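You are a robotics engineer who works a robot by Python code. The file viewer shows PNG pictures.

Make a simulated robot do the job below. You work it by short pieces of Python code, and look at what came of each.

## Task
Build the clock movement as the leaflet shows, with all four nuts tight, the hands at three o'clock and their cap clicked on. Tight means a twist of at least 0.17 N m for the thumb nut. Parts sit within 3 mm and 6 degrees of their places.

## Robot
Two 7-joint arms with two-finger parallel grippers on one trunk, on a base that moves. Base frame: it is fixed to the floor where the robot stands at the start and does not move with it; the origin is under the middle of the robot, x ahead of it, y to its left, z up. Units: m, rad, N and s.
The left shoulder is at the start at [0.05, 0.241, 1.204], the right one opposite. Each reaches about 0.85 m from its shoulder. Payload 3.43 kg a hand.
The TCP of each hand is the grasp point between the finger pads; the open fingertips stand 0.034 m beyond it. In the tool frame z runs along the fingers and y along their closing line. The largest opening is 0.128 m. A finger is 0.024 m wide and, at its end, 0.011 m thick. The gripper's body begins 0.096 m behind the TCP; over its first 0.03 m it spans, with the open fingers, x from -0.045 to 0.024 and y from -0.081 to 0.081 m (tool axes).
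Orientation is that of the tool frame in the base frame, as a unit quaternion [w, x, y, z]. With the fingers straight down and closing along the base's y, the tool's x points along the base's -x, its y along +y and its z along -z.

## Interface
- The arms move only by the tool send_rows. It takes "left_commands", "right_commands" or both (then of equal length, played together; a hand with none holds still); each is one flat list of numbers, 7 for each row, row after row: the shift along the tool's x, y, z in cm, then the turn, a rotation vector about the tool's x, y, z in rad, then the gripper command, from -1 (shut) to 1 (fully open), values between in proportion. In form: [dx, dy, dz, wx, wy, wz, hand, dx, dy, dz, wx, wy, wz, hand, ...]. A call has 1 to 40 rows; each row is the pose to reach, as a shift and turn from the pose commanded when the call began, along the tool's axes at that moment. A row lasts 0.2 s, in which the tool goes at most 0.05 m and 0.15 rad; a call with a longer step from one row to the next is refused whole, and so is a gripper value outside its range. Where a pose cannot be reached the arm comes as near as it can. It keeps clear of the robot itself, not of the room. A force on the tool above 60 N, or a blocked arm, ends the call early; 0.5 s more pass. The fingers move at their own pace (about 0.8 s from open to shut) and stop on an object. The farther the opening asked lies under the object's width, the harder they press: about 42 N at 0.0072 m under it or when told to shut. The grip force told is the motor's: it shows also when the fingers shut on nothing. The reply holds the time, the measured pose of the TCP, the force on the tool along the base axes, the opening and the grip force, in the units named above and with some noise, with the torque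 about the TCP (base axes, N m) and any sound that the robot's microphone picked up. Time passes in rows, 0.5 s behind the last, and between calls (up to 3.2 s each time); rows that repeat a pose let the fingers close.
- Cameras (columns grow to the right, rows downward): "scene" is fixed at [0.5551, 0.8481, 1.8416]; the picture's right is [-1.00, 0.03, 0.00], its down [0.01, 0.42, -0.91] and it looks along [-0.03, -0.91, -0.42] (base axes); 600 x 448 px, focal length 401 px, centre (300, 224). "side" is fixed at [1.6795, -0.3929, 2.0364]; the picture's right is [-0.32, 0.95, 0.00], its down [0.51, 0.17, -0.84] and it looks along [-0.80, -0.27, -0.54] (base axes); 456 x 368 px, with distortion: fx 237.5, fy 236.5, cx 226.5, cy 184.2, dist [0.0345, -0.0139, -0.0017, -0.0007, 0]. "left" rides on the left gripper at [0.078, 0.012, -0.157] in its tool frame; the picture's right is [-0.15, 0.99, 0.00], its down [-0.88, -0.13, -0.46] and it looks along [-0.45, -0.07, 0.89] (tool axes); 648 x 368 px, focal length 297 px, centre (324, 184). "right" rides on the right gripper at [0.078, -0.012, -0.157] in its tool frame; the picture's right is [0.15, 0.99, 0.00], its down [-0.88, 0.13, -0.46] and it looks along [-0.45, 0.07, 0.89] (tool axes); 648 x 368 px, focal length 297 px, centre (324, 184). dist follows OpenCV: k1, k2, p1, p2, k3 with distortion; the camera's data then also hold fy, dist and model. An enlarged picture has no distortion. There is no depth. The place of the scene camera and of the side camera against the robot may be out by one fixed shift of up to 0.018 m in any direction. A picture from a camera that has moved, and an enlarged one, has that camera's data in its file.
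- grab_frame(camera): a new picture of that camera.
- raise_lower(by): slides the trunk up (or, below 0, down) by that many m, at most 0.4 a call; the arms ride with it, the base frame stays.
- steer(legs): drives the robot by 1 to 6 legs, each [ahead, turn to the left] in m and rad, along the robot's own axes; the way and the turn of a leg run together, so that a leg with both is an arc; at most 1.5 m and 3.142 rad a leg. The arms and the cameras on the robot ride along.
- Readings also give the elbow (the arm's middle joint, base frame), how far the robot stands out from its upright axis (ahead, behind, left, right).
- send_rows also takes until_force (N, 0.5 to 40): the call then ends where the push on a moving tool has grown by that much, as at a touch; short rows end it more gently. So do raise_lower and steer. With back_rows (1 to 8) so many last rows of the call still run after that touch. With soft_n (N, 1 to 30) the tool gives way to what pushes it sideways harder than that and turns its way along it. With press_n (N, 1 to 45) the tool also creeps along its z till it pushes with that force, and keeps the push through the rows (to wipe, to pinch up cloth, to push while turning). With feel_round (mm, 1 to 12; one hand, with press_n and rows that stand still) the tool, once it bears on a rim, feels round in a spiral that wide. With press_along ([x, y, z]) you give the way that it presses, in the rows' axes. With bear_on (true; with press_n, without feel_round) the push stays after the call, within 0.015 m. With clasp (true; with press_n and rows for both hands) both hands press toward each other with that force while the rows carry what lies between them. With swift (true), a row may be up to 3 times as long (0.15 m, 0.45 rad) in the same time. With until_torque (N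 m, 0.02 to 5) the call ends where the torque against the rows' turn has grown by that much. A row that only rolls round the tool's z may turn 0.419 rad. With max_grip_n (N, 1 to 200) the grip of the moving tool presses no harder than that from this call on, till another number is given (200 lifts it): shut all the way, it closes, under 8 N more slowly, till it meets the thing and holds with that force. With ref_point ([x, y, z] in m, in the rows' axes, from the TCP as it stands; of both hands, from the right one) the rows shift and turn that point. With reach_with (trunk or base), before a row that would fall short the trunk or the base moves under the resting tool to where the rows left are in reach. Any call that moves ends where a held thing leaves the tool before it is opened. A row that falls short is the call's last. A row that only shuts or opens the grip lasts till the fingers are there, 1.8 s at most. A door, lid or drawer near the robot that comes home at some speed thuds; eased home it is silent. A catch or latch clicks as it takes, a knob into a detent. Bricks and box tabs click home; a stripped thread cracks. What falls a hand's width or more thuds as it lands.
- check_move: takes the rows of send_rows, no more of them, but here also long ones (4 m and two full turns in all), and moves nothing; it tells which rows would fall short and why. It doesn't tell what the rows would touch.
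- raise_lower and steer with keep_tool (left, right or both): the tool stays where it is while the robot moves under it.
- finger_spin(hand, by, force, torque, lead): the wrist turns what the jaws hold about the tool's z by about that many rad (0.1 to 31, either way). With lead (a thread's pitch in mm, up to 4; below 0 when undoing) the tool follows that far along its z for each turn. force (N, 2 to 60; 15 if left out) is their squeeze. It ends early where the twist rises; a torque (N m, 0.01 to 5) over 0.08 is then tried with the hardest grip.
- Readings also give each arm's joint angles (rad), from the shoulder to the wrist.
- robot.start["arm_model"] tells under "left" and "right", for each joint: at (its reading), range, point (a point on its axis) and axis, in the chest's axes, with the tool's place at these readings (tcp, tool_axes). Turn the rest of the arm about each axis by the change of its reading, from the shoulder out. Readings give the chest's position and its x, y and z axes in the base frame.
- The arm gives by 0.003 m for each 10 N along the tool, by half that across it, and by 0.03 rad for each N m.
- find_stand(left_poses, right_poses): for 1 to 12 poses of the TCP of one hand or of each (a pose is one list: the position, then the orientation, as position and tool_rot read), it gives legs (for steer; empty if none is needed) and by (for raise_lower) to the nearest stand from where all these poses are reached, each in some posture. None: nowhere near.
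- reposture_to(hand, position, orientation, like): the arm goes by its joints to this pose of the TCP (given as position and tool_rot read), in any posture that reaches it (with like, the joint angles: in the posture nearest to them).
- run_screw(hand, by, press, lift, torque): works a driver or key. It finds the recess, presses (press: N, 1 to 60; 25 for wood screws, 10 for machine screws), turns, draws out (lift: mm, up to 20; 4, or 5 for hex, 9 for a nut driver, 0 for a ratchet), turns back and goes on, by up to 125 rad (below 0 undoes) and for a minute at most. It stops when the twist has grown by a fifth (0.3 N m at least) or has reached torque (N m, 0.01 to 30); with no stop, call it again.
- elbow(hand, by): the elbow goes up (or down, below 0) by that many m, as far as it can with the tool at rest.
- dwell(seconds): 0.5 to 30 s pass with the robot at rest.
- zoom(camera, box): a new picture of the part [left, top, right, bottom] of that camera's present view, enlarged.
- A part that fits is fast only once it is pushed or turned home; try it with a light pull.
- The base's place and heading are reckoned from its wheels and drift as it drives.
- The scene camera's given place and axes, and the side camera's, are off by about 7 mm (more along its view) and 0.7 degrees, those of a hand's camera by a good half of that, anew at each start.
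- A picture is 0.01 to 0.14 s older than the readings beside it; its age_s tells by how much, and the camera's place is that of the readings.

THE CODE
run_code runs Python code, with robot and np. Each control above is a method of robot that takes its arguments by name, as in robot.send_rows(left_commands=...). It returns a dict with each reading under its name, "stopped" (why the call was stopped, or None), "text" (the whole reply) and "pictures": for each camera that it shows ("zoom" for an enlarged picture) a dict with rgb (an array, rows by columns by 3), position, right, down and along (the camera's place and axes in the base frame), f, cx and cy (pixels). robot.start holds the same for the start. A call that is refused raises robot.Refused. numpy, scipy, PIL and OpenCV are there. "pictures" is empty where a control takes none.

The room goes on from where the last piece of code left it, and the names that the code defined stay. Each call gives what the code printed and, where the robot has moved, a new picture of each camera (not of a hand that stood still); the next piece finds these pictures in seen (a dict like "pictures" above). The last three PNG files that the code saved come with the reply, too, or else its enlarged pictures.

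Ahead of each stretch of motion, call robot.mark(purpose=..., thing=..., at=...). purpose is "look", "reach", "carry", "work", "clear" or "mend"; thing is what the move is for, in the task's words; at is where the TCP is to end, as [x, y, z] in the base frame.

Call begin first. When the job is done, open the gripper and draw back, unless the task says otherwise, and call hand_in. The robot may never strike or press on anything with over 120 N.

Request:
begin()

```text
The code runs in /workdir/runs/start0.
clock: 0.0
left_position: [0.3716, -0.0288, 1.1571]
left_tool_rot: [0.0, 0.001, 1.0, 0.0]
left_force: [0.0, 0.2, -0.3]
left_ft_torque: [0.01, -0.01, -0.03]
left_opening: 0.1278
left_grasp_force: 0.1
left_joint angles: [2.093, 0.143, -1.559, 1.567, 2.089, -1.655, 1.45]
left_elbow: [0.3176, 0.2632, 1.3584]
right_position: [0.3485, -0.3685, 1.1584]
right_tool_rot: [-0.001, 0.0, 1.0, 0.001]
right_force: [-0.9, 0.2, -0.1]
right_ft_torque: [0.02, 0.0, -0.01]
right_opening: 0.1281
right_grasp_force: 0.2
right_joint angles: [-0.169, 2.026, 0.543, 1.943, -1.021, 1.705, -2.569]
right_elbow: [0.0937, -0.5156, 1.3436]
trunk travel left (down, up): [-0.375, 0.026]
robot x, y, heading: [-0.0006, 0.0017, -0.0]
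stands out: [0.417, 0.28, 0.316, 0.588]
chest position: [0.0003, 0.001, 1.2035]
chest axes: [[1.0, 0.0, 0.0], [0.0, 1.0, 0.0], [0.0, 0.0, 1.0]]
at 0 s; pictures: scene, right, left, side
```

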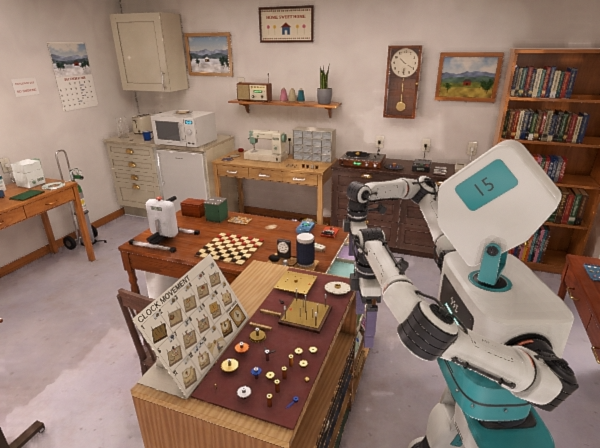

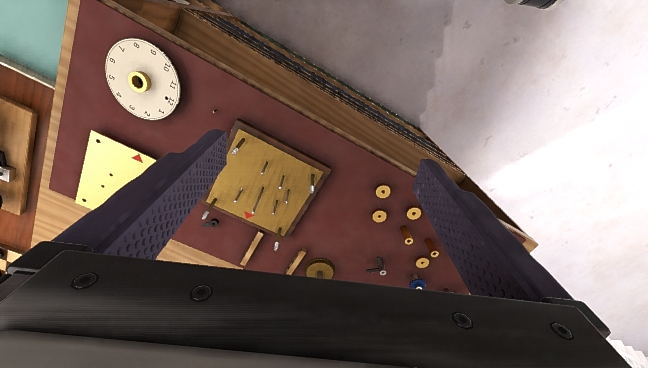

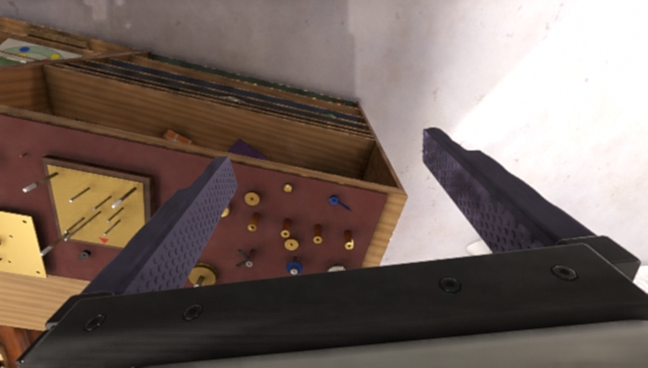

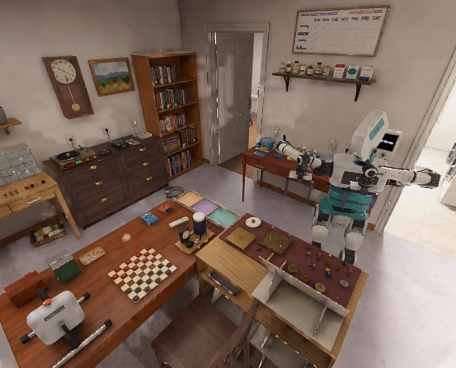

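```python
from PIL import Image
import os
print(os.getcwd())
print(robot.start.keys())
print({k:{kk:(vv if kk!='rgb' else vv.shape) for kk,vv in v.items()} for k,v in robot.start['pictures'].items()})
r=robot.zoom(camera='scene',box=[125,250,255,400])
print(r['text'])
p=r['pictures']['zoom']; print({kk:(vv if kk!='rgb' else vv.shape) for kk,vv in p.items()})
Image.fromarray(p['rgb']).save('a.png')
r=robot.zoom(camera='scene',box=[200,260,370,430])
Image.fromarray(r['pictures']['zoom']['rgb']).save('b.png')
```

```text
/workdir/runs/start0
dict_keys(['stopped', 'text', 'clock', 'left_position', 'left_tool_rot', 'left_force', 'left_ft_torque', 'left_opening', 'left_grasp_force', 'left_joint angles', 'left_elbow', 'right_position', 'right_tool_rot', 'right_force', 'right_ft_torque', 'right_opening', 'right_grasp_force', 'right_joint angles', 'right_elbow', 'trunk travel left (down, up)', 'robot x, y, heading', 'stands out', 'chest position', 'chest axes', 'pictures', 'arm_model'])
{'scene': {'position': array([0.5551, 0.8481, 1.8416]), 'right': array([-0.9995,  0.0326,  0.    ]), 'down': array([ 0.0137,  0.4193, -0.9077]), 'along': array([-0.0296, -0.9072, -0.4196]), 'f': 400.9, 'cx': 300.0, 'cy': 224.0, 'age_s': 0.109, 'rgb': (448, 600, 3)}, 'right': {'position': array([ 0.2724, -0.3804,  1.3152]), 'right': array([-1.464e-01,  9.892e-01,  3.000e-04]), 'down': array([0.881 , 0.1303, 0.4548]), 'along': array([ 0.4499,  0.0669, -0.8906]), 'f': 296.6, 'cx': 324.0, 'cy': 184.0, 'age_s': 0.099, 'rgb': (368, 648, 3)}, 'left': {'position': array([ 0.2931, -0.0167,  1.3141]), 'right': array([1.482e-01, 9.889e-01, 5.000e-04]), 'down': array([ 0.88  , -0.1321,  0.4564]), 'along': array([ 0.4514, -0.0672, -0.8898]), 'f': 296.6, 'cx': 324.0, 'cy': 184.0, 'age_s': 0.093, 'rgb': (368, 648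, 3)}, 'side': {'position': array([ 1.6795, -0.3929,  2.0364]), 'right': array([-0.3159,  0.9488,  0.    ]), 'down': array([ 0.5135,  0.171 , -0.8409]), 'along': array([-0.7978, -0.2656, -0.5413]), 'f': 237.5, 'cx': 226.5, 'cy': 184.2, 'fy': 236.5, 'dist': array([ 0.0345, -0.0139, -0.0017, -0.0007,  0.    ]), 'model': 'radial', 'age_s': 0.107, 'rgb': (368, 456, 3)}}
2.99 times; it has an f, cx and cy of its own
{'position': array([0.5551, 0.8481, 1.8416]), 'right': array([-0.9995,  0.0326,  0.    ]), 'down': array([ 0.0137,  0.4193, -0.9077]), 'along': array([-0.0296, -0.9072, -0.4196]), 'f': 1197.2, 'cx': 628.5, 'cy': -77.7, 'age_s': 0.109, 'rgb': (448, 600, 3)}
at 0 s; pictures: a.png, b.png
```

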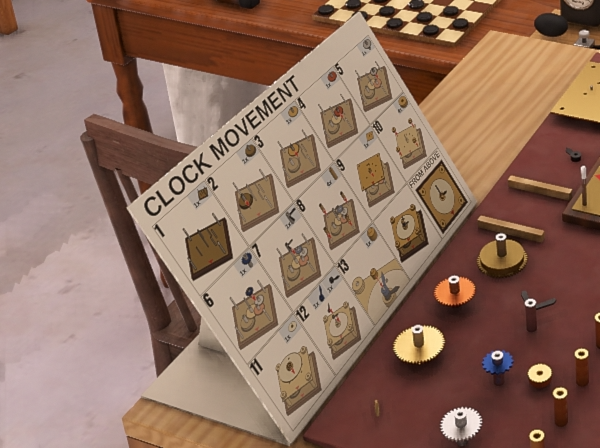

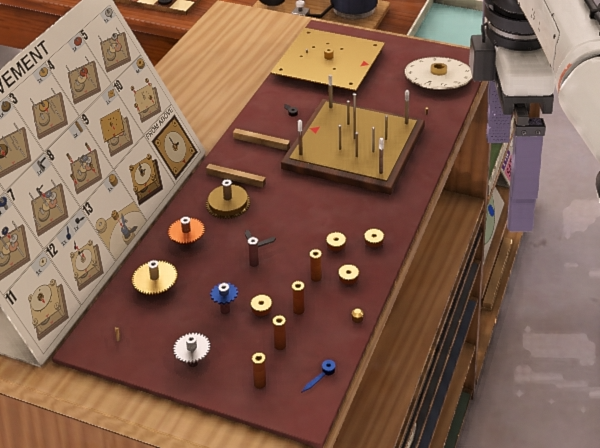

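```python
import cv2
def zoom(cam,box):
    return robot.zoom(camera=cam,box=[float(b) for b in box])['pictures']['zoom']
def mosaic(cam,box,base,Z=6,rep=1):
    # returns camera dict with mosaic image
    H,W=base['rgb'].shape[:2]
    l,t,r,b=box
    ow,oh=int((r-l)*Z),int((b-t)*Z)
    f=base['f']*Z; cx=(base['cx']-l)*Z; cy=(base['cy']-t)*Z
    acc=np.zeros((oh,ow,3)); wt=np.zeros((oh,ow))
    tw,th=W/Z,H/Z
    nx=int(np.ceil((r-l)/(tw*0.9))); ny=int(np.ceil((b-t)/(th*0.9)))
    for i in range(nx):
        for j in range(ny):
          for k in range(rep):
            x0=l+ (r-l-tw)*(i/(nx-1) if nx>1 else 0.5); y0=t+(b-t-th)*(j/(ny-1) if ny>1 else .5)
            x0=min(max(x0,0),W-tw); y0=min(max(y0,0),H-th)
            z=zoom(cam,[x0,y0,x0+tw,y0+th])
            s=f/z['f']
            M=np.array([[s,0,cx-s*z['cx']+(s-1)*0.5],[0,s,cy-s*z['cy']+(s-1)*0.5]])
            im=cv2.warpAffine(z['rgb'].astype(np.float32),M,(ow,oh),flags=cv2.INTER_CUBIC)
            w=np.zeros(z['rgb'].shape[:2],np.float32); w[3:-3,3:-3]=1
            w=cv2.warpAffine(w,M,(ow,oh),flags=cv2.INTER_NEAREST)
            acc+=im*w[...,None]; wt+=w
    out=dict(z); out.update(f=f,cx=cx,cy=cy,rgb=np.clip(acc/np.maximum(wt,1e-6)[...,None],0,255).astype(np.uint8))
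    return out
S0=robot.start['pictures']
ms=mosaic('scene',[125,250,375,435],S0['scene'],rep=2)
Image.fromarray(ms['rgb']).save('a.png')
print(ms['rgb'].shape)
```

```text
(1110, 1500, 3)
at 0 s; pictures: a.png
```

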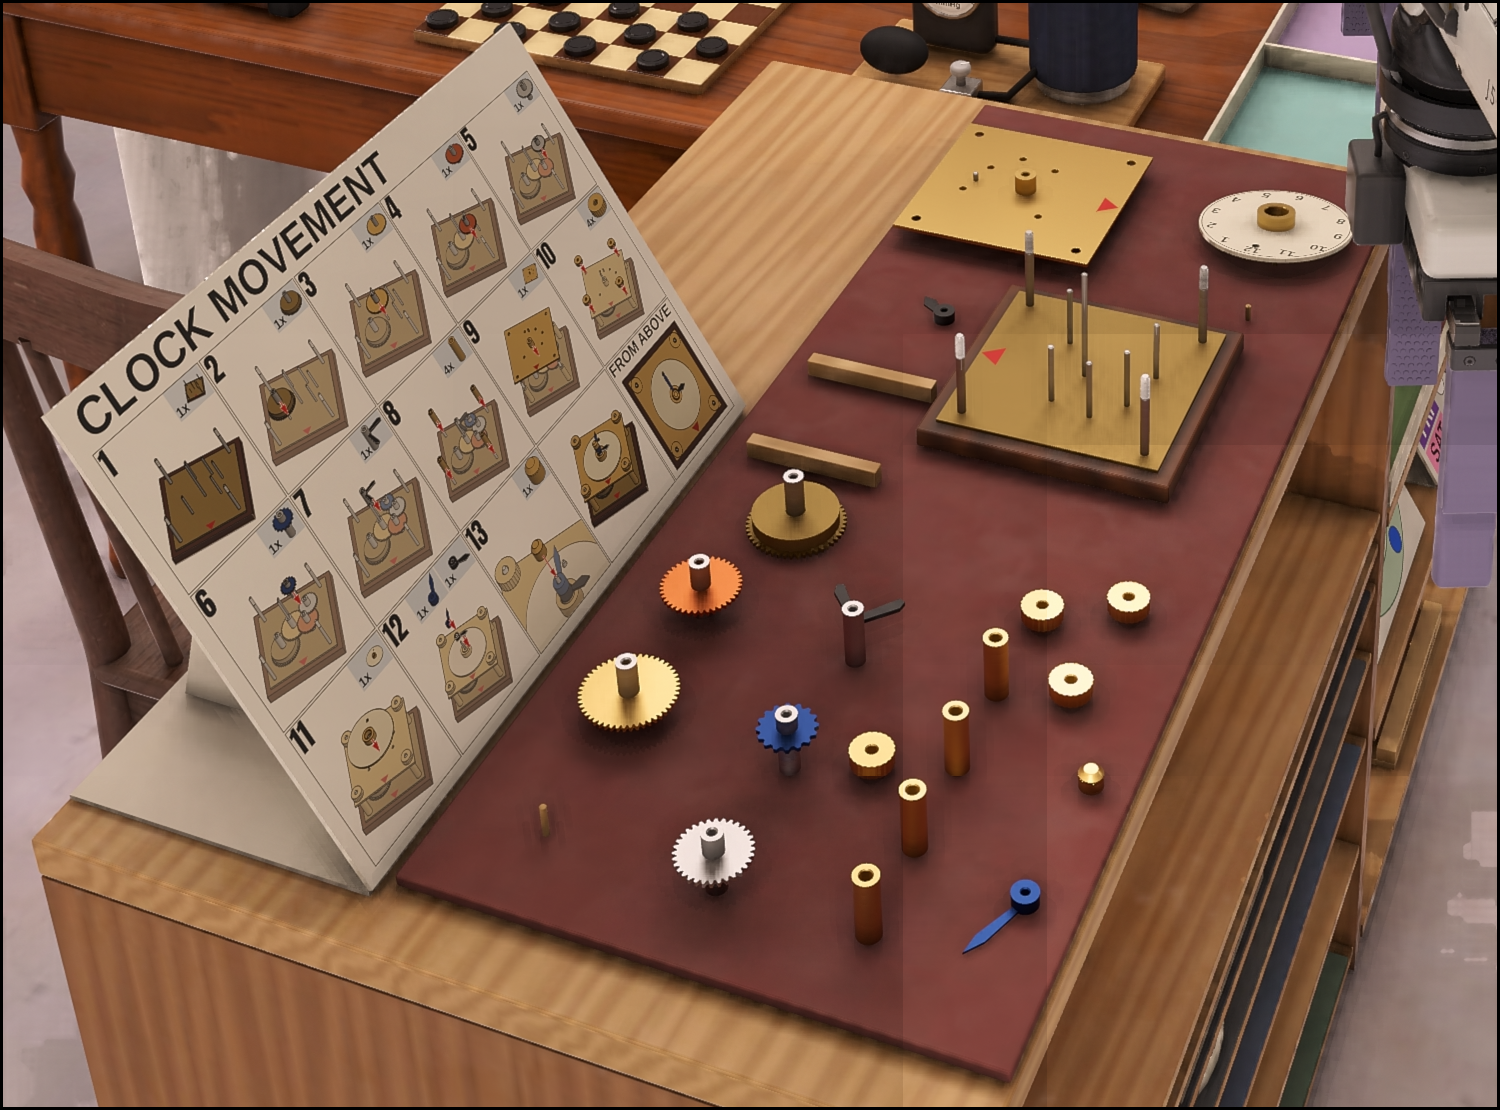

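```python
src=np.float32([[43,413],[512,25],[746,413],[369,894]])
W,H=2400,1700
Hm=cv2.getPerspectiveTransform(src,np.float32([[0,0],[W,0],[W,H],[0,H]]))
ml=mosaic('scene',[128,250,255,402],S0['scene'],rep=4)
Ml=np.array([[1,0,18],[0,1,0],[0,0,1.]])
leaf=cv2.warpPerspective(ml['rgb'],Hm@Ml,(W,H),flags=cv2.INTER_LANCZOS4)
Image.fromarray(leaf).resize((1600,1133)).save('a.png')
Image.fromarray(leaf[200:1200,:1500]).save('b.png')
Image.fromarray(leaf[650:,900:]).save('c.png')
```

```text
at 0 s; pictures: a.png, b.png, c.png
```

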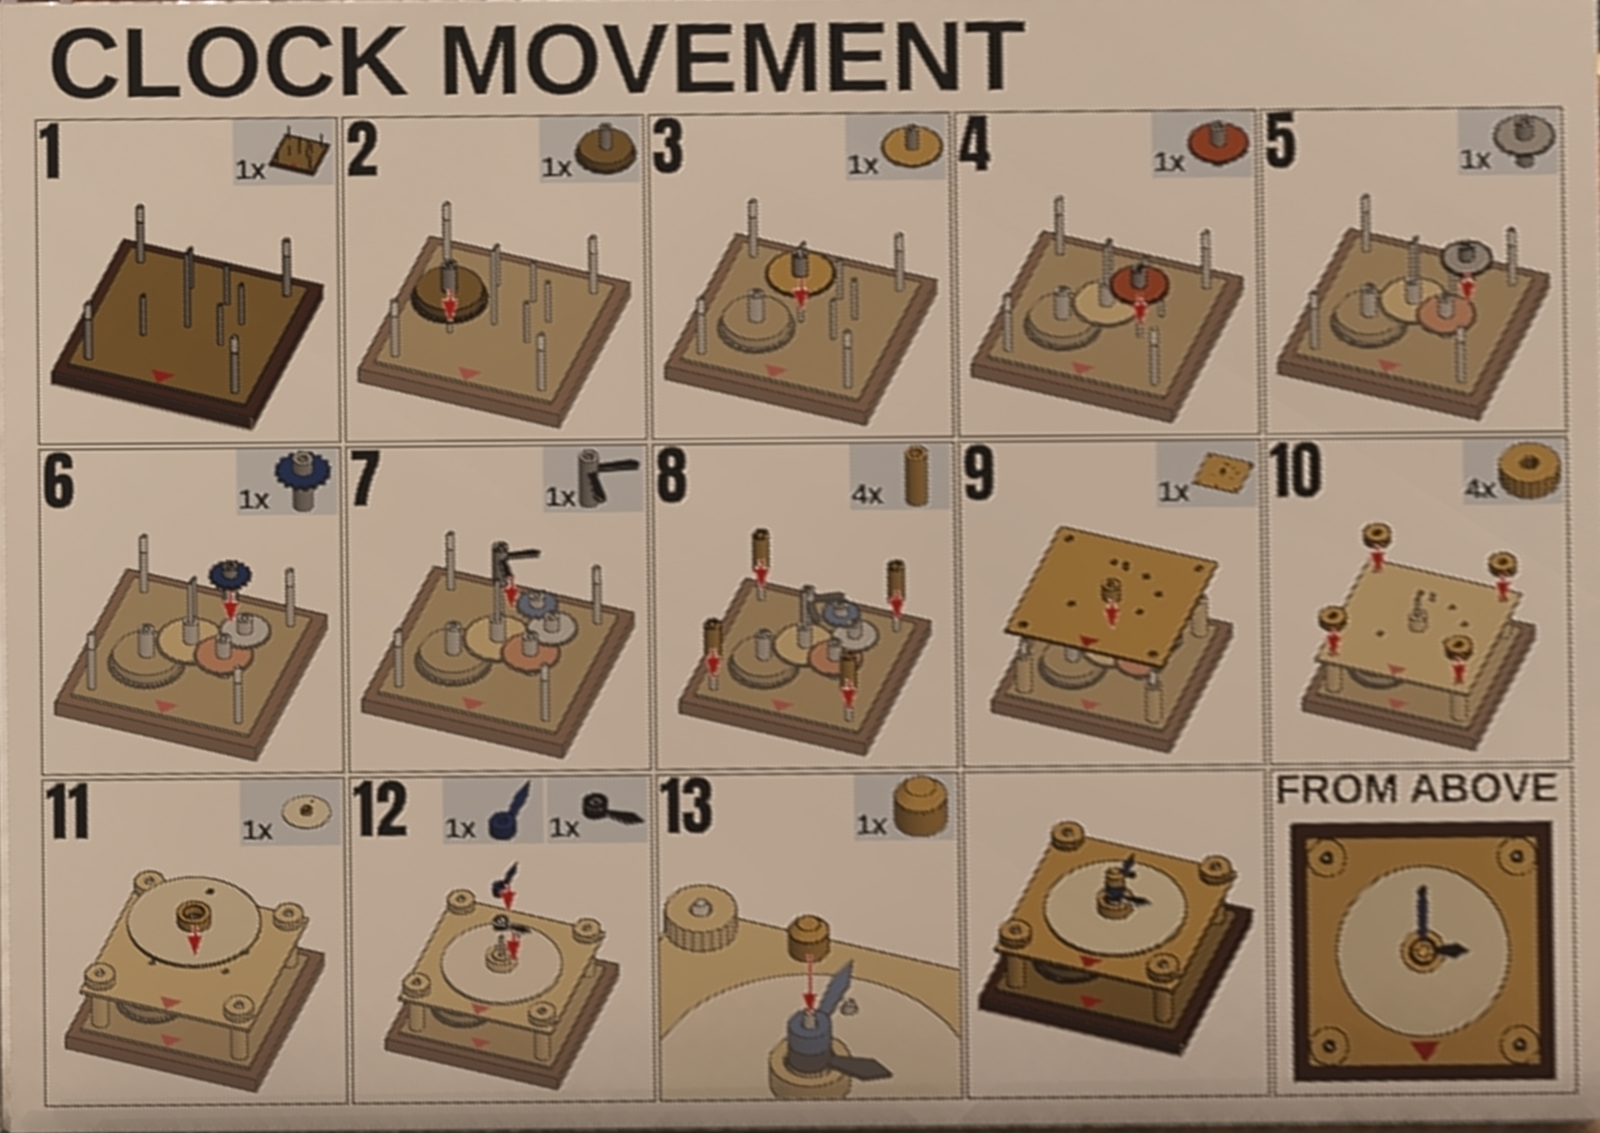

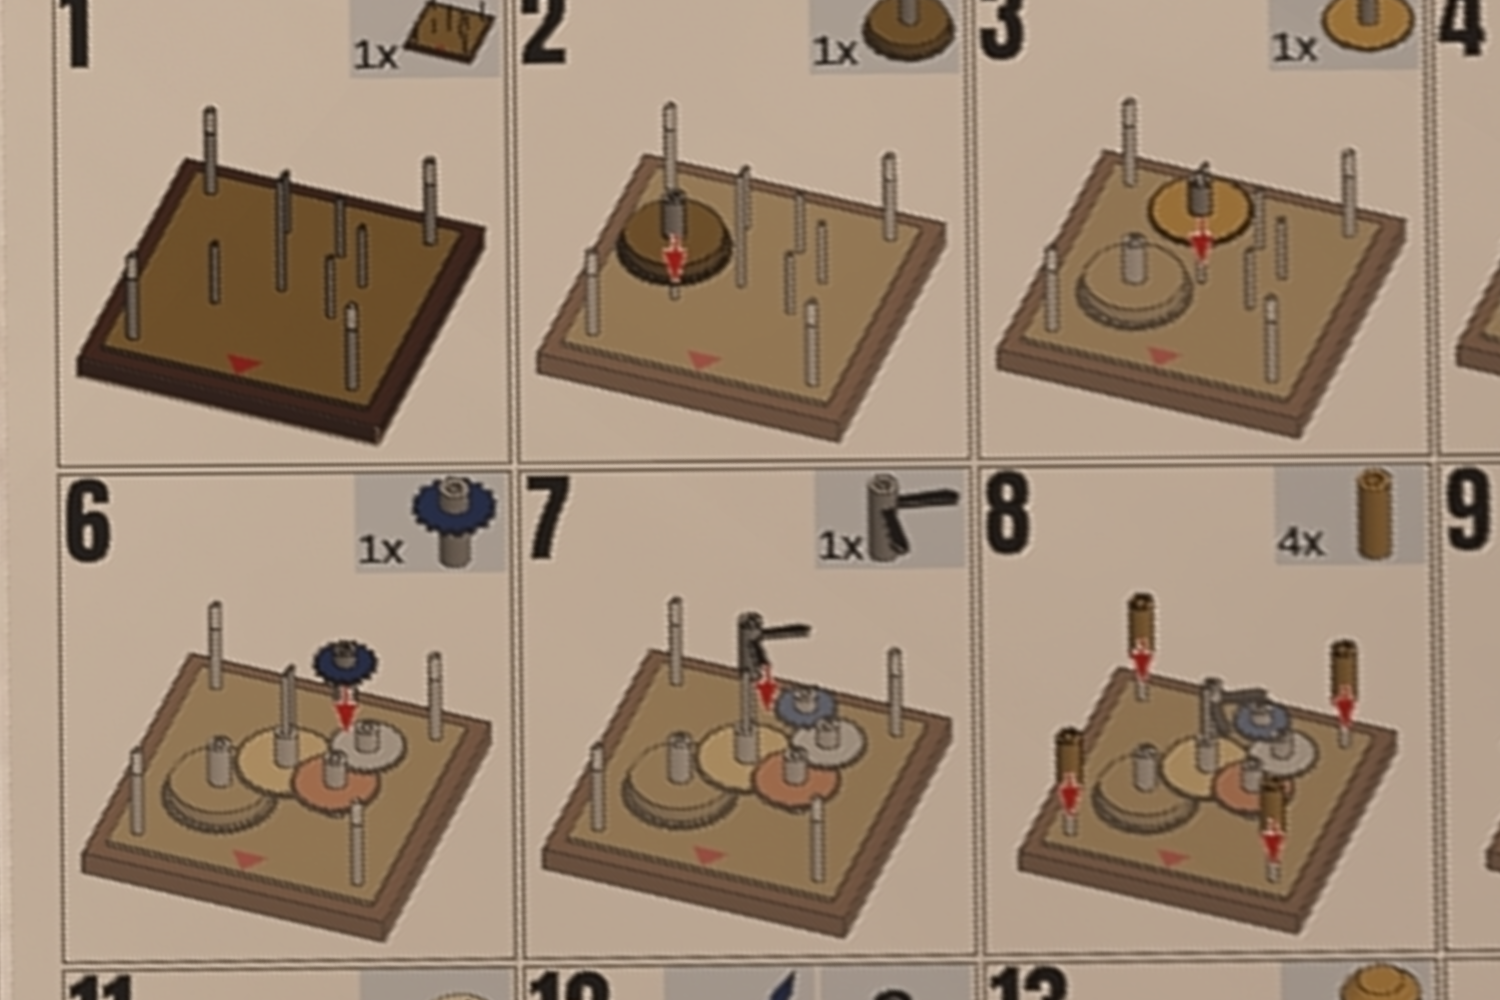

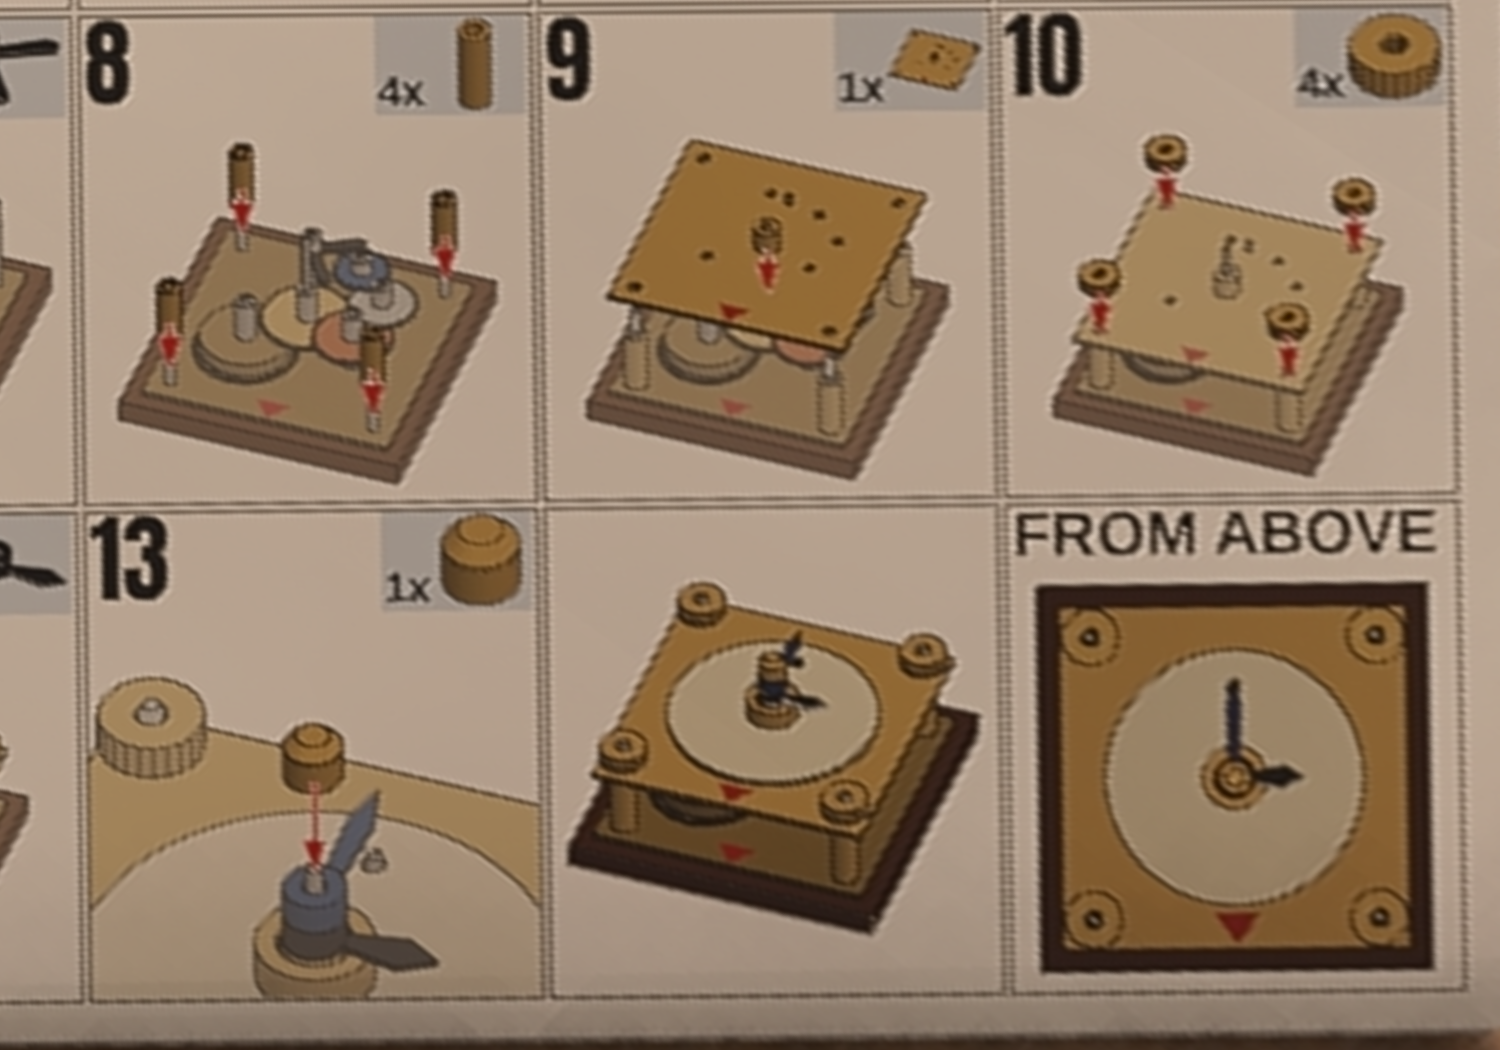

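```python
mr=mosaic('right',[40,20,480,310],S0['right'],Z=4,rep=1)
Image.fromarray(mr['rgb']).save('a.png')
mL=mosaic('left',[0,130,400,300],S0['left'],Z=4,rep=1)
Image.fromarray(mL['rgb']).save('b.png')
msd=mosaic('side',[205,200,370,325],S0['side'],Z=6,rep=2)
Image.fromarray(msd['rgb']).save('c.png')
print(robot.start['arm_model'])
```

```text
{'left': {'at': [2.09282, 0.14259, -1.55893, 1.56713, 2.08864, -1.65387, 1.44967], 'range': [[-1.15192, 2.96706], [-0.40143, 2.56563], [-2.56563, 2.56563], [0.03491, 2.51327], [-2.86234, 2.86234], [-2.00713, 2.00713], [-3.00197, 3.00197]], 'point': [[0.05, 0.1767, 0.0], [0.05, 0.2411, 0.0], [0.1298, 0.2544, 0.0459], [0.3183, 0.2654, 0.1546], [0.347, 0.1733, 0.1725], [0.3716, -0.0285, 0.1894], [0.3716, -0.0285, 0.1344]], 'axis': [[0.0, -1.0, 0.0], [-0.4987, 0.0, 0.8668], [-0.858, -0.1421, -0.4936], [0.5001, -0.0117, -0.8659], [-0.1204, 0.9893, -0.0829], [-0.9927, -0.1208, 0.0], [0.0, 0.0, 1.0]], 'slides': [False, False, False, False, False, False, False], 'tcp': [0.3716, -0.0285, -0.0466], 'tool_axes': [[-1.0, -0.0001, 0.0], [-0.0001, 1.0, 0.0], [0.0, 0.0, -1.0]]}, 'right': {'at': [-0.17, 2.02598, 0.5428, 1.94168, -1.02102, 1.70571, -2.56878], 'range': [[-1.15192, 2.96706], [-0.40143, 2.56563], [-2.56563, 2.56563], [0.03491, 2.51327], [-2.86234, 2.86234], [-2.00713, 2.00713], [-3.00197, 3.00197]], 'point': [[0.05, -0.1768, 0.0], [0.05, -0.2412, 0.0], [0.0569, -0.3247, 0.0403], [0.0915, -0.515, 0.1406], [0.1795, -0.4786, 0.1638], [0.3494, -0.369, 0.1911], [0.3494, -0.369, 0.1361]], 'axis': [[0.0, -1.0, 0.0], [-0.9856, 0.0, 0.1692], [0.0744, -0.8982, 0.4333], [-0.3789, 0.3764, 0.8454], [0.8328, 0.5372, 0.1341], [-0.5422, 0.8403, 0.0009], [-0.0009, 0.0005, -1.0]], 'slides': [False, False, False, False, False, False, False], 'tcp': [0.3492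, -0.3689, -0.0449], 'tool_axes': [[-1.0, -0.0002, 0.0009], [-0.0002, 1.0, 0.0005], [-0.0009, 0.0005, -1.0]]}}
at 0 s; pictures: a.png, b.png, c.png
```

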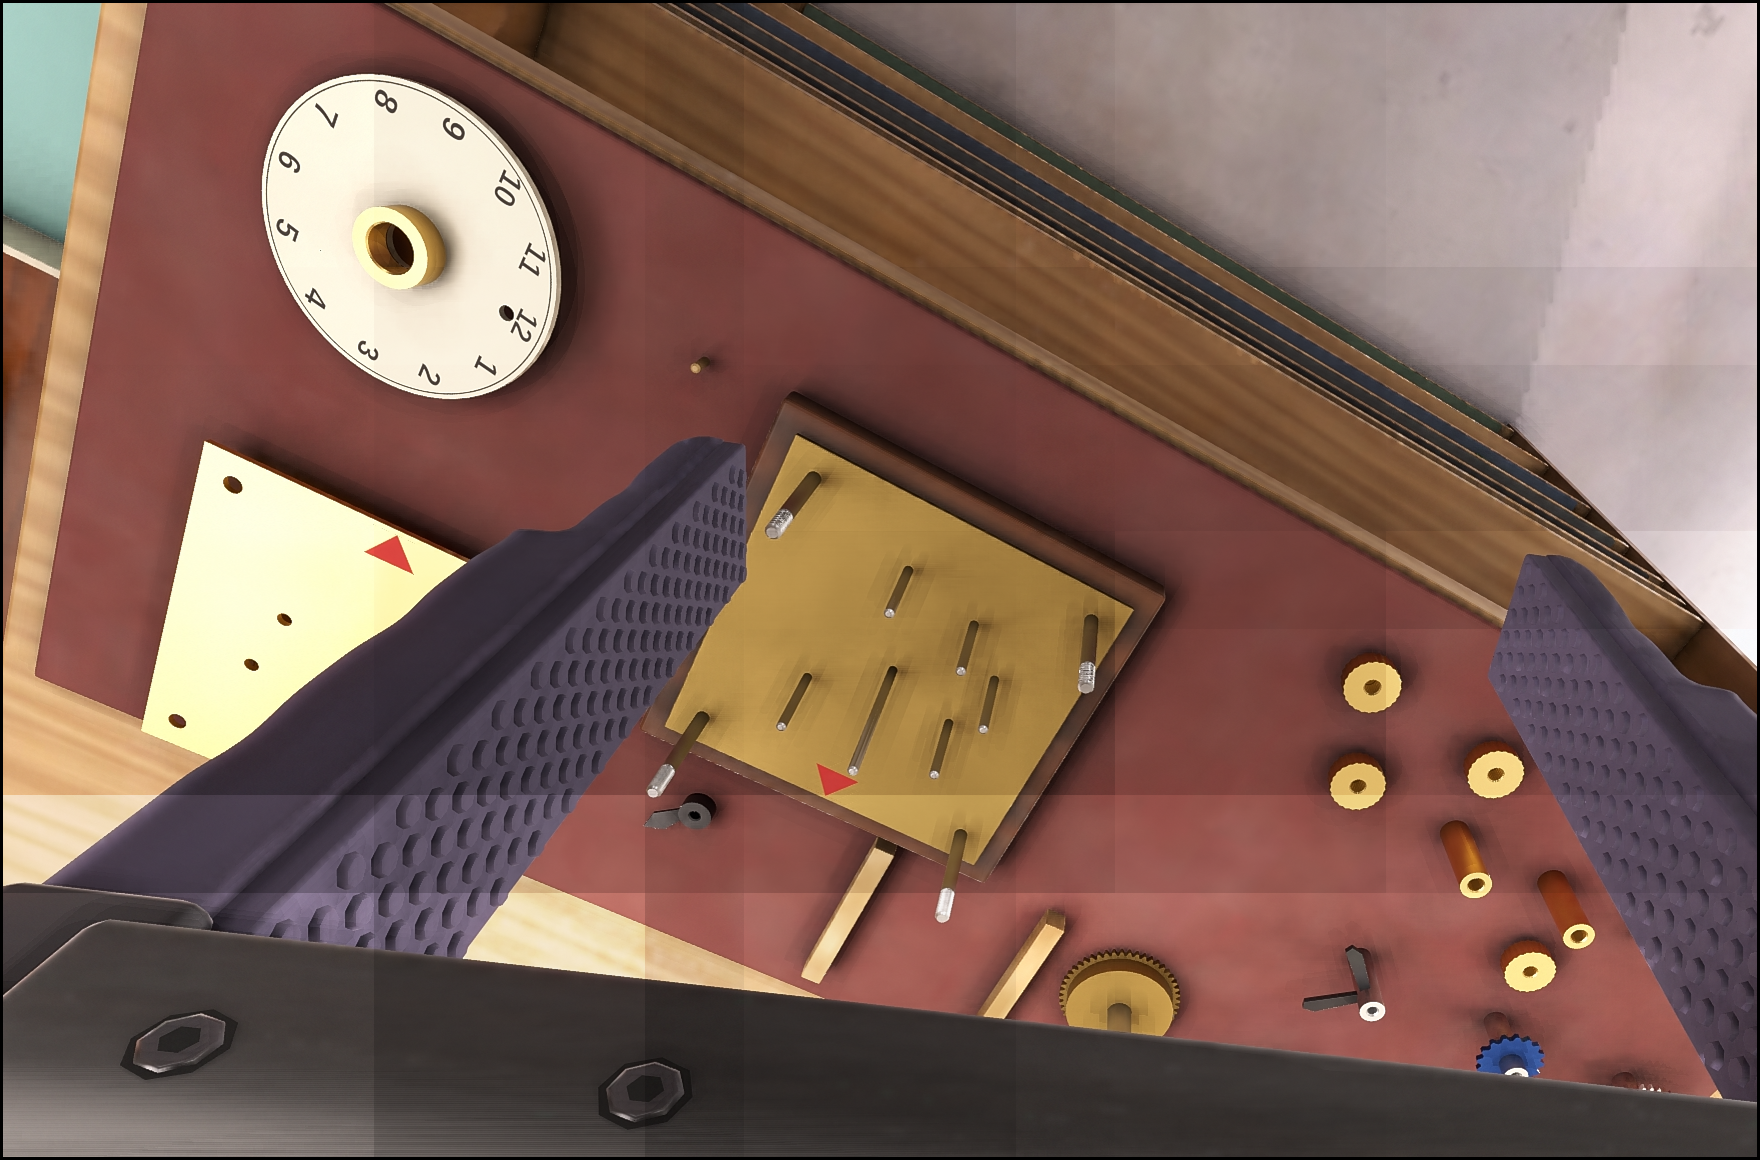

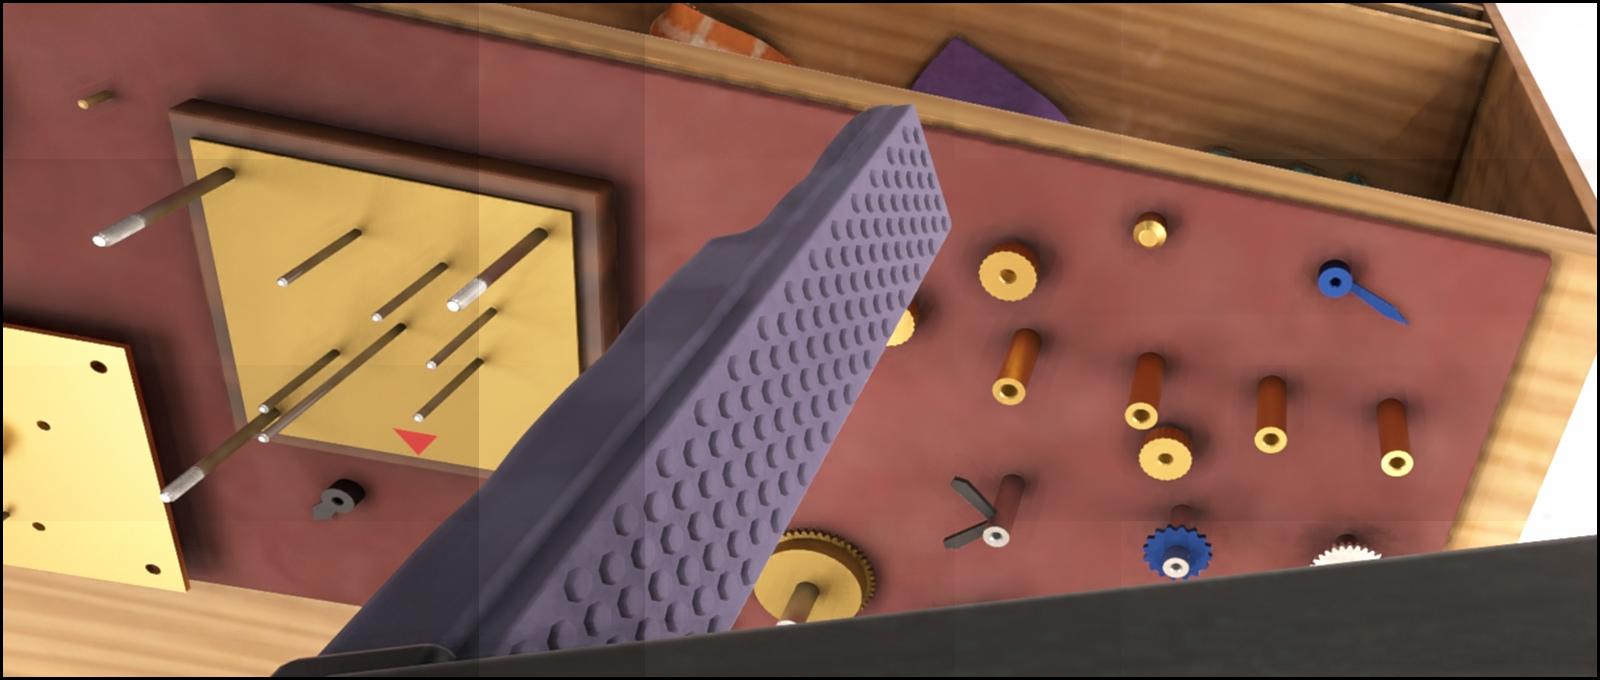

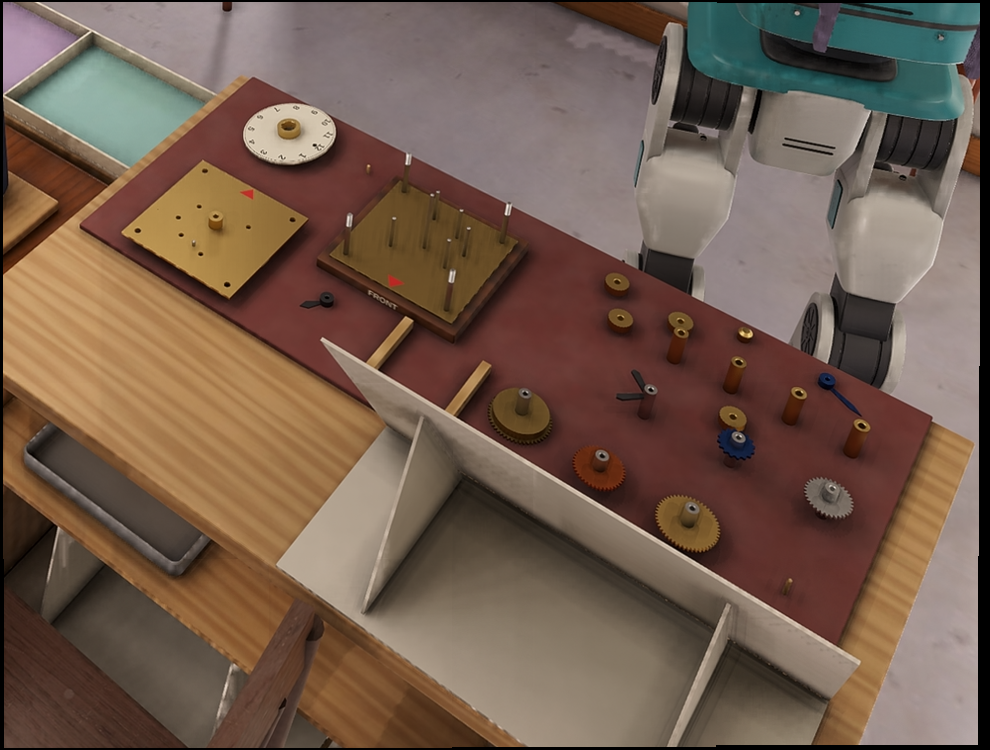

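```python
from scipy.spatial.transform import Rotation as Rot
from scipy.optimize import least_squares
np.set_printoptions(precision=4,suppress=True,linewidth=160)
def camR(c):
    R=np.array([c['right'],c['down'],c['along']],float).T
    U,_,Vt=np.linalg.svd(R); return U@Vt
def proj(c,X,R=None,p=None):
    R=camR(c) if R is None else R; p=c['position'] if p is None else p
    Y=(np.asarray(X,float)-p)@R
    return np.stack([c['f']*Y[...,0]/Y[...,2]+c['cx']-0.5,c['f']*Y[...,1]/Y[...,2]+c['cy']-0.5],-1)
def ray(c,uv):
    d=camR(c)@np.array([(uv[0]+0.5-c['cx'])/c['f'],(uv[1]+0.5-c['cy'])/c['f'],1]); return d/np.linalg.norm(d)
def onz(c,uv,z):
    d=ray(c,uv); return c['position']+d*(z-c['position'][2])/d[2]
def tri(obs):
    A=np.zeros((3,3));b=np.zeros(3)
    for c,uv in obs:
        d=ray(c,uv);P=np.eye(3)-np.outer(d,d);A+=P;b+=P@c['position']
    return np.linalg.solve(A,b)
cams={'s':ms,'r':mr,'l':mL,'d':msd}
O={
'postA':dict(s=(1204,267),r=(774,531),l=(100,240),d=(408,155)),
'postB':dict(s=(1145,377),r=(1086,686),l=(454,304),d=(508,204)),
'postC':dict(s=(1029,233),r=(654,790),l=(166,496),d=(349,215)),
'postD':dict(s=(960,336),r=(942,915),d=(452,272)),
'pinC':dict(s=(1084,274),r=(853,770),l=(263,438)),
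'pinBar':dict(s=(1069.5,291),r=(781,726),l=(263,409),d=(393,218)),
'pin3':dict(s=(1050.5,347),r=(934,774),l=(418,418),d=(449,240)),
'pin4':dict(s=(1089,363),r=(983,729),l=(431,365),d=(468,229)),
'pinEsc':dict(s=(1127,352),r=(961,671),l=(376,317),d=(461,211)),
'pinAnc':dict(s=(1157,325),r=(890,612),l=(282,283),d=(438,192)),
'bpA':dict(s=(1228,335),r=(796,435),l=(190,139)),
'bpB':dict(s=(1157,470),r=(1133,609),l=(573,212)),
'bpC':dict(s=(1019,291),r=(665,725)),
'bpD':dict(s=(937,420),r=(976,865)),
'nut1':dict(s=(1128.5,596),r=(1372,686),d=(617,282)),
'nut2':dict(s=(1042,604.5),r=(1358,786),d=(621,318)),
'nut3':dict(s=(1071,679),r=(1495.5,774),l=(1007.5,276),d=(680,321)),
'nut4':dict(s=(871.5,749),r=(1530,971),l=(1165,458.5),d=(733,416)),
'sl1':dict(s=(995.5,637),r=(1476,885),l=(1009,391),d=(681,332)),
'sl2':dict(s=(955.5,710.5),r=(1579,936),l=(1141,414),d=(739,361)),
'sl3':dict(s=(912.5,789.5),l=(1270.5,439),d=(799,392)),
'sl4':dict(s=(866,875),l=(1397,463),d=(862,424)),
'anchor':dict(s=(852.5,608),r=(1372,1011),l=(996,536),d=(651,389)),
'blue':dict(s=(786,713.5),l=(1176,567),d=(739,437)),
'silver':dict(s=(712,832),d=(832,485)),
'gold':dict(s=(626,661),d=(692,506)),
'orange':dict(s=(699,561.5),d=(602,454)),
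'barrel':dict(s=(793.5,476),d=(525,393)),
'cap':dict(s=(1091,769),l=(1150,236),d=(745,331)),
'minute':dict(s=(1025,891),l=(1335,282),d=(827,379)),
'minuteTip':dict(s=(963,952),l=(1409,324),d=(861,416)),
'hour':dict(s=(944,313),r=(694,815),l=(338,501),d=(327,297)),
'dial':dict(s=(1276,210),r=(391,247),d=(289,124)),
'dialhole':dict(s=(1256,245),r=(507,313),d=(315,145)),
'fpH1':dict(s=(1131,163),r=(232.5,484.5),d=(205,171)),
'fpH2':dict(s=(1076,250.5),l=(98,367),d=(292,220)),
'fpH3':dict(s=(916,218),l=(153,569),d=(227,285)),
'fpH4':dict(s=(979,134),r=(177,721),d=(138,231)),
'fpBoss':dict(s=(1025.5,175),d=(216,215)),
'fpPin':dict(s=(975.5,173),d=(193.5,241)),
'peg1':dict(s=(1248.5,306),r=(696,368),l=(83,103),d=(369,165)),
'peg2':dict(s=(543,806),d=(790,579)),
'matA':dict(s=(1008,1074),l=(1551,256),d=(932,417)),
'matB':dict(s=(985,106),r=(36,675),d=(80,226)),
'leafTL':dict(s=(43,413),d=(858,662)),
'leafTR':dict(s=(512,25),d=(322,339)),
}
names=list(O); X0=np.array([tri([(cams[k],uv) for k,uv in O[n].items()]) for n in names])
ck=list(cams)
def res(x):
    X=x[24:].reshape(-1,3); out=[]
    for i,k in enumerate(ck):
        dp=x[6*i:6*i+3]; dr=x[6*i+3:6*i+6]
        R=Rot.from_rotvec(dr).as_matrix()@camR(cams[k]); p=cams[k]['position']+dp
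        for j,n in enumerate(names):
            if k in O[n]: out+=list((proj(cams[k],X[j],R,p)-O[n][k])/1.0)
        sp,sr=(0.012,0.008) if k in 'sd' else (0.0025,0.004)
        out+=list(dp/sp)+list(dr/sr)
    return np.array(out)
sol=least_squares(res,np.r_[np.zeros(24),X0.ravel()],loss='soft_l1')
print(sol.x[:24].reshape(4,6), np.sqrt(np.mean(sol.fun**2)), np.abs(sol.fun).max())
P={n:sol.x[24:].reshape(-1,3)[j] for j,n in enumerate(names)}
for n in names: print(n,P[n])
camfix={k:(sol.x[6*i:6*i+3],sol.x[6*i+3:6*i+6]) for i,k in enumerate(ck)}
```

```text
[[ 0.0005  0.0025  0.0006 -0.0072 -0.009   0.0137]
 [-0.0014  0.0006 -0.0002 -0.0006  0.0026 -0.0014]
 [ 0.0015 -0.0004  0.      0.0031  0.0008  0.0032]
 [-0.0025 -0.0085  0.0037 -0.0048 -0.0028 -0.0026]] 0.4962496359489484 2.8439288157334204
postA [ 0.4363 -0.4831  0.9263]
postB [ 0.4818 -0.3676  0.9255]
postC [ 0.5519 -0.5286  0.926 ]
postD [ 0.5973 -0.4129  0.9256]
pinC [ 0.5171 -0.448   0.9471]
pinBar [ 0.5258 -0.484   0.9096]
pin3 [ 0.5395 -0.4225  0.9096]
pin4 [ 0.5156 -0.4049  0.9093]
pinEsc [ 0.4908 -0.4156  0.9095]
pinAnc [ 0.47   -0.4439  0.9096]
bpA [ 0.4202 -0.4905  0.8667]
bpB [ 0.475  -0.3508  0.8663]
bpC [ 0.5593 -0.5449  0.8672]
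bpD [ 0.6136 -0.4041  0.8681]
nut1 [ 0.4977 -0.2432  0.8633]
nut2 [ 0.5484 -0.2374  0.8637]
nut3 [ 0.5334 -0.1779  0.8637]
nut4 [ 0.6418 -0.129   0.8641]
sl1 [ 0.575  -0.1822  0.8911]
sl2 [ 0.5959 -0.128   0.8911]
sl3 [ 0.6172 -0.074   0.8911]
sl4 [ 0.6384 -0.0198  0.8915]
anchor [ 0.6556 -0.2098  0.8891]
blue [ 0.6867 -0.1303  0.8891]
silver [ 0.7173 -0.0508  0.8892]
gold [ 0.7777 -0.1718  0.8893]
orange [ 0.7466 -0.251   0.889 ]
barrel [ 0.6979 -0.3255  0.8888]
cap [ 0.5243 -0.113   0.862 ]
minute [ 0.5605 -0.0368  0.8589]
minuteTip [ 0.5915 -0.0064  0.8522]
hour [ 0.6118 -0.5362  0.8585]
dial [ 0.3704 -0.6333  0.8723]
dialhole [ 0.3893 -0.5972  0.8666]
fpH1 [ 0.4731 -0.7109  0.8661]
fpH2 [ 0.5184 -0.5958  0.8656]
fpH3 [ 0.6341 -0.6411  0.8657]
fpH4 [ 0.5888 -0.756   0.8662]
fpBoss [ 0.5532 -0.6754  0.8799]
fpPin [ 0.5908 -0.6908  0.8725]
peg1 [ 0.4008 -0.5298  0.862 ]
peg2 [ 0.8106 -0.0875  0.8709]
matA [0.5688 0.0603 0.8487]
matB [ 0.5853 -0.827   0.8492]
leafTL [ 1.0353 -0.1122  1.1089]
leafTR [ 0.8795 -0.503   1.1067]
at 0 s; pictures: none, as the robot has not moved
```

```python
z1=zoom('scene',[300,260,550,448]);Image.fromarray(z1['rgb']).resize((1200,896),Image.LANCZOS).save('a.png')
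z2=zoom('side',[260,100,456,290]);Image.fromarray(z2['rgb']).resize((1140,920),Image.LANCZOS).save('b.png')
Image.fromarray(np.vstack([S0['left']['rgb'],S0['right']['rgb']])).resize((1296,1472),Image.LANCZOS).save('c.png')
c0=np.mean([P['post'+k] for k in 'ABCD'],0)
a=np.mean([np.arctan2(*(P[q]-P[p])[[1,0]]) for p,q in [('postA','postC'),('postB','postD')]]+[np.arctan2(*(P[q]-P[p])[[1,0]])-np.pi/2 for p,q in [('postA','postB'),('postC','postD')]])
print(c0,np.degrees(a))
E=Rot.from_euler('z',a).as_matrix()
for n in names: print(n,(P[n]@E).round(4),((P[n]-c0*[1,1,0])@E).round(4))
```

```text
[ 0.5168 -0.448   0.9259] -21.471195876566924
postA [ 0.5829 -0.2899  0.9263] [-0.0621 -0.0621  0.9263]
postB [ 0.5829 -0.1657  0.9255] [-0.062   0.0621  0.9255]
postC [ 0.707  -0.2899  0.926 ] [ 0.0621 -0.0621  0.926 ]
postD [ 0.707  -0.1657  0.9256] [0.062  0.0621 0.9256]
pinC [ 0.6452 -0.2276  0.9471] [0.0002 0.0001 0.9471]
pinBar [ 0.6664 -0.2579  0.9096] [ 0.0215 -0.0301  0.9096]
pin3 [ 0.6567 -0.1957  0.9096] [0.0118 0.0321 0.9096]
pin4 [ 0.628  -0.188   0.9093] [-0.0169  0.0397  0.9093]
pinEsc [ 0.6089 -0.2071  0.9095] [-0.0361  0.0207  0.9095]
pinAnc [ 0.5999 -0.241   0.9096] [-0.0451 -0.0133  0.9096]
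bpA [ 0.5706 -0.3027  0.8667] [-0.0744 -0.0749  0.8667]
bpB [ 0.5704 -0.1526  0.8663] [-0.0745  0.0752  0.8663]
bpC [ 0.72   -0.3024  0.8672] [ 0.075  -0.0746  0.8672]
bpD [ 0.7189 -0.1515  0.8681] [0.074  0.0763 0.8681]
nut1 [ 0.5522 -0.0441  0.8633] [-0.0928  0.1837  0.8633]
nut2 [ 0.5973 -0.0202  0.8637] [-0.0477  0.2076  0.8637]
nut3 [0.5614 0.0297 0.8637] [-0.0835  0.2575  0.8637]
nut4 [0.6445 0.1149 0.8641] [-0.0004  0.3427  0.8641]
sl1 [0.6018 0.0409 0.8911] [-0.0432  0.2687  0.8911]
sl2 [0.6014 0.099  0.8911] [-0.0436  0.3267  0.8911]
sl3 [0.6015 0.1571 0.8911] [-0.0435  0.3848  0.8911]
sl4 [0.6013 0.2152 0.8915] [-0.0436  0.443   0.8915]
anchor [0.6869 0.0448 0.8891] [0.042  0.2726 0.8891]
blue [0.6867 0.1302 0.8891] [0.0418 0.3579 0.8891]
silver [0.6861 0.2152 0.8892] [0.0412 0.443  0.8892]
gold [0.7866 0.1248 0.8893] [0.1416 0.3526 0.8893]
orange [0.7867 0.0397 0.889 ] [0.1417 0.2675 0.889 ]
barrel [ 0.7686 -0.0475  0.8888] [0.1237 0.1803 0.8888]
cap [0.5293 0.0867 0.862 ] [-0.1157  0.3145  0.862 ]
minute [0.5351 0.1709 0.8589] [-0.1099  0.3987  0.8589]
minuteTip [0.5528 0.2105 0.8522] [-0.0922  0.4383  0.8522]
hour [ 0.7656 -0.2751  0.8585] [ 0.1206 -0.0473  0.8585]
dial [ 0.5765 -0.4537  0.8723] [-0.0685 -0.226   0.8723]
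dialhole [ 0.5809 -0.4132  0.8666] [-0.0641 -0.1854  0.8666]
fpH1 [ 0.7005 -0.4883  0.8661] [ 0.0555 -0.2606  0.8661]
fpH2 [ 0.7005 -0.3647  0.8656] [ 0.0555 -0.137   0.8656]
fpH3 [ 0.8247 -0.3645  0.8657] [ 0.1798 -0.1367  0.8657]
fpH4 [ 0.8247 -0.488   0.8662] [ 0.1797 -0.2602  0.8662]
fpBoss [ 0.7621 -0.4261  0.8799] [ 0.1171 -0.1983  0.8799]
fpPin [ 0.8027 -0.4266  0.8725] [ 0.1577 -0.1988  0.8725]
peg1 [ 0.5669 -0.3463  0.862 ] [-0.0781 -0.1185  0.862 ]
peg2 [0.7864 0.2153 0.8709] [0.1414 0.443  0.8709]
matA [0.5073 0.2643 0.8487] [-0.1377  0.4921  0.8487]
matB [ 0.8474 -0.5554  0.8492] [ 0.2024 -0.3276  0.8492]
leafTL [1.0046 0.2745 1.1089] [0.3596 0.5023 1.1089]
leafTR [ 1.0026 -0.1462  1.1067] [0.3576 0.0816 1.1067]
at 0 s; pictures: a.png, b.png, c.png
```

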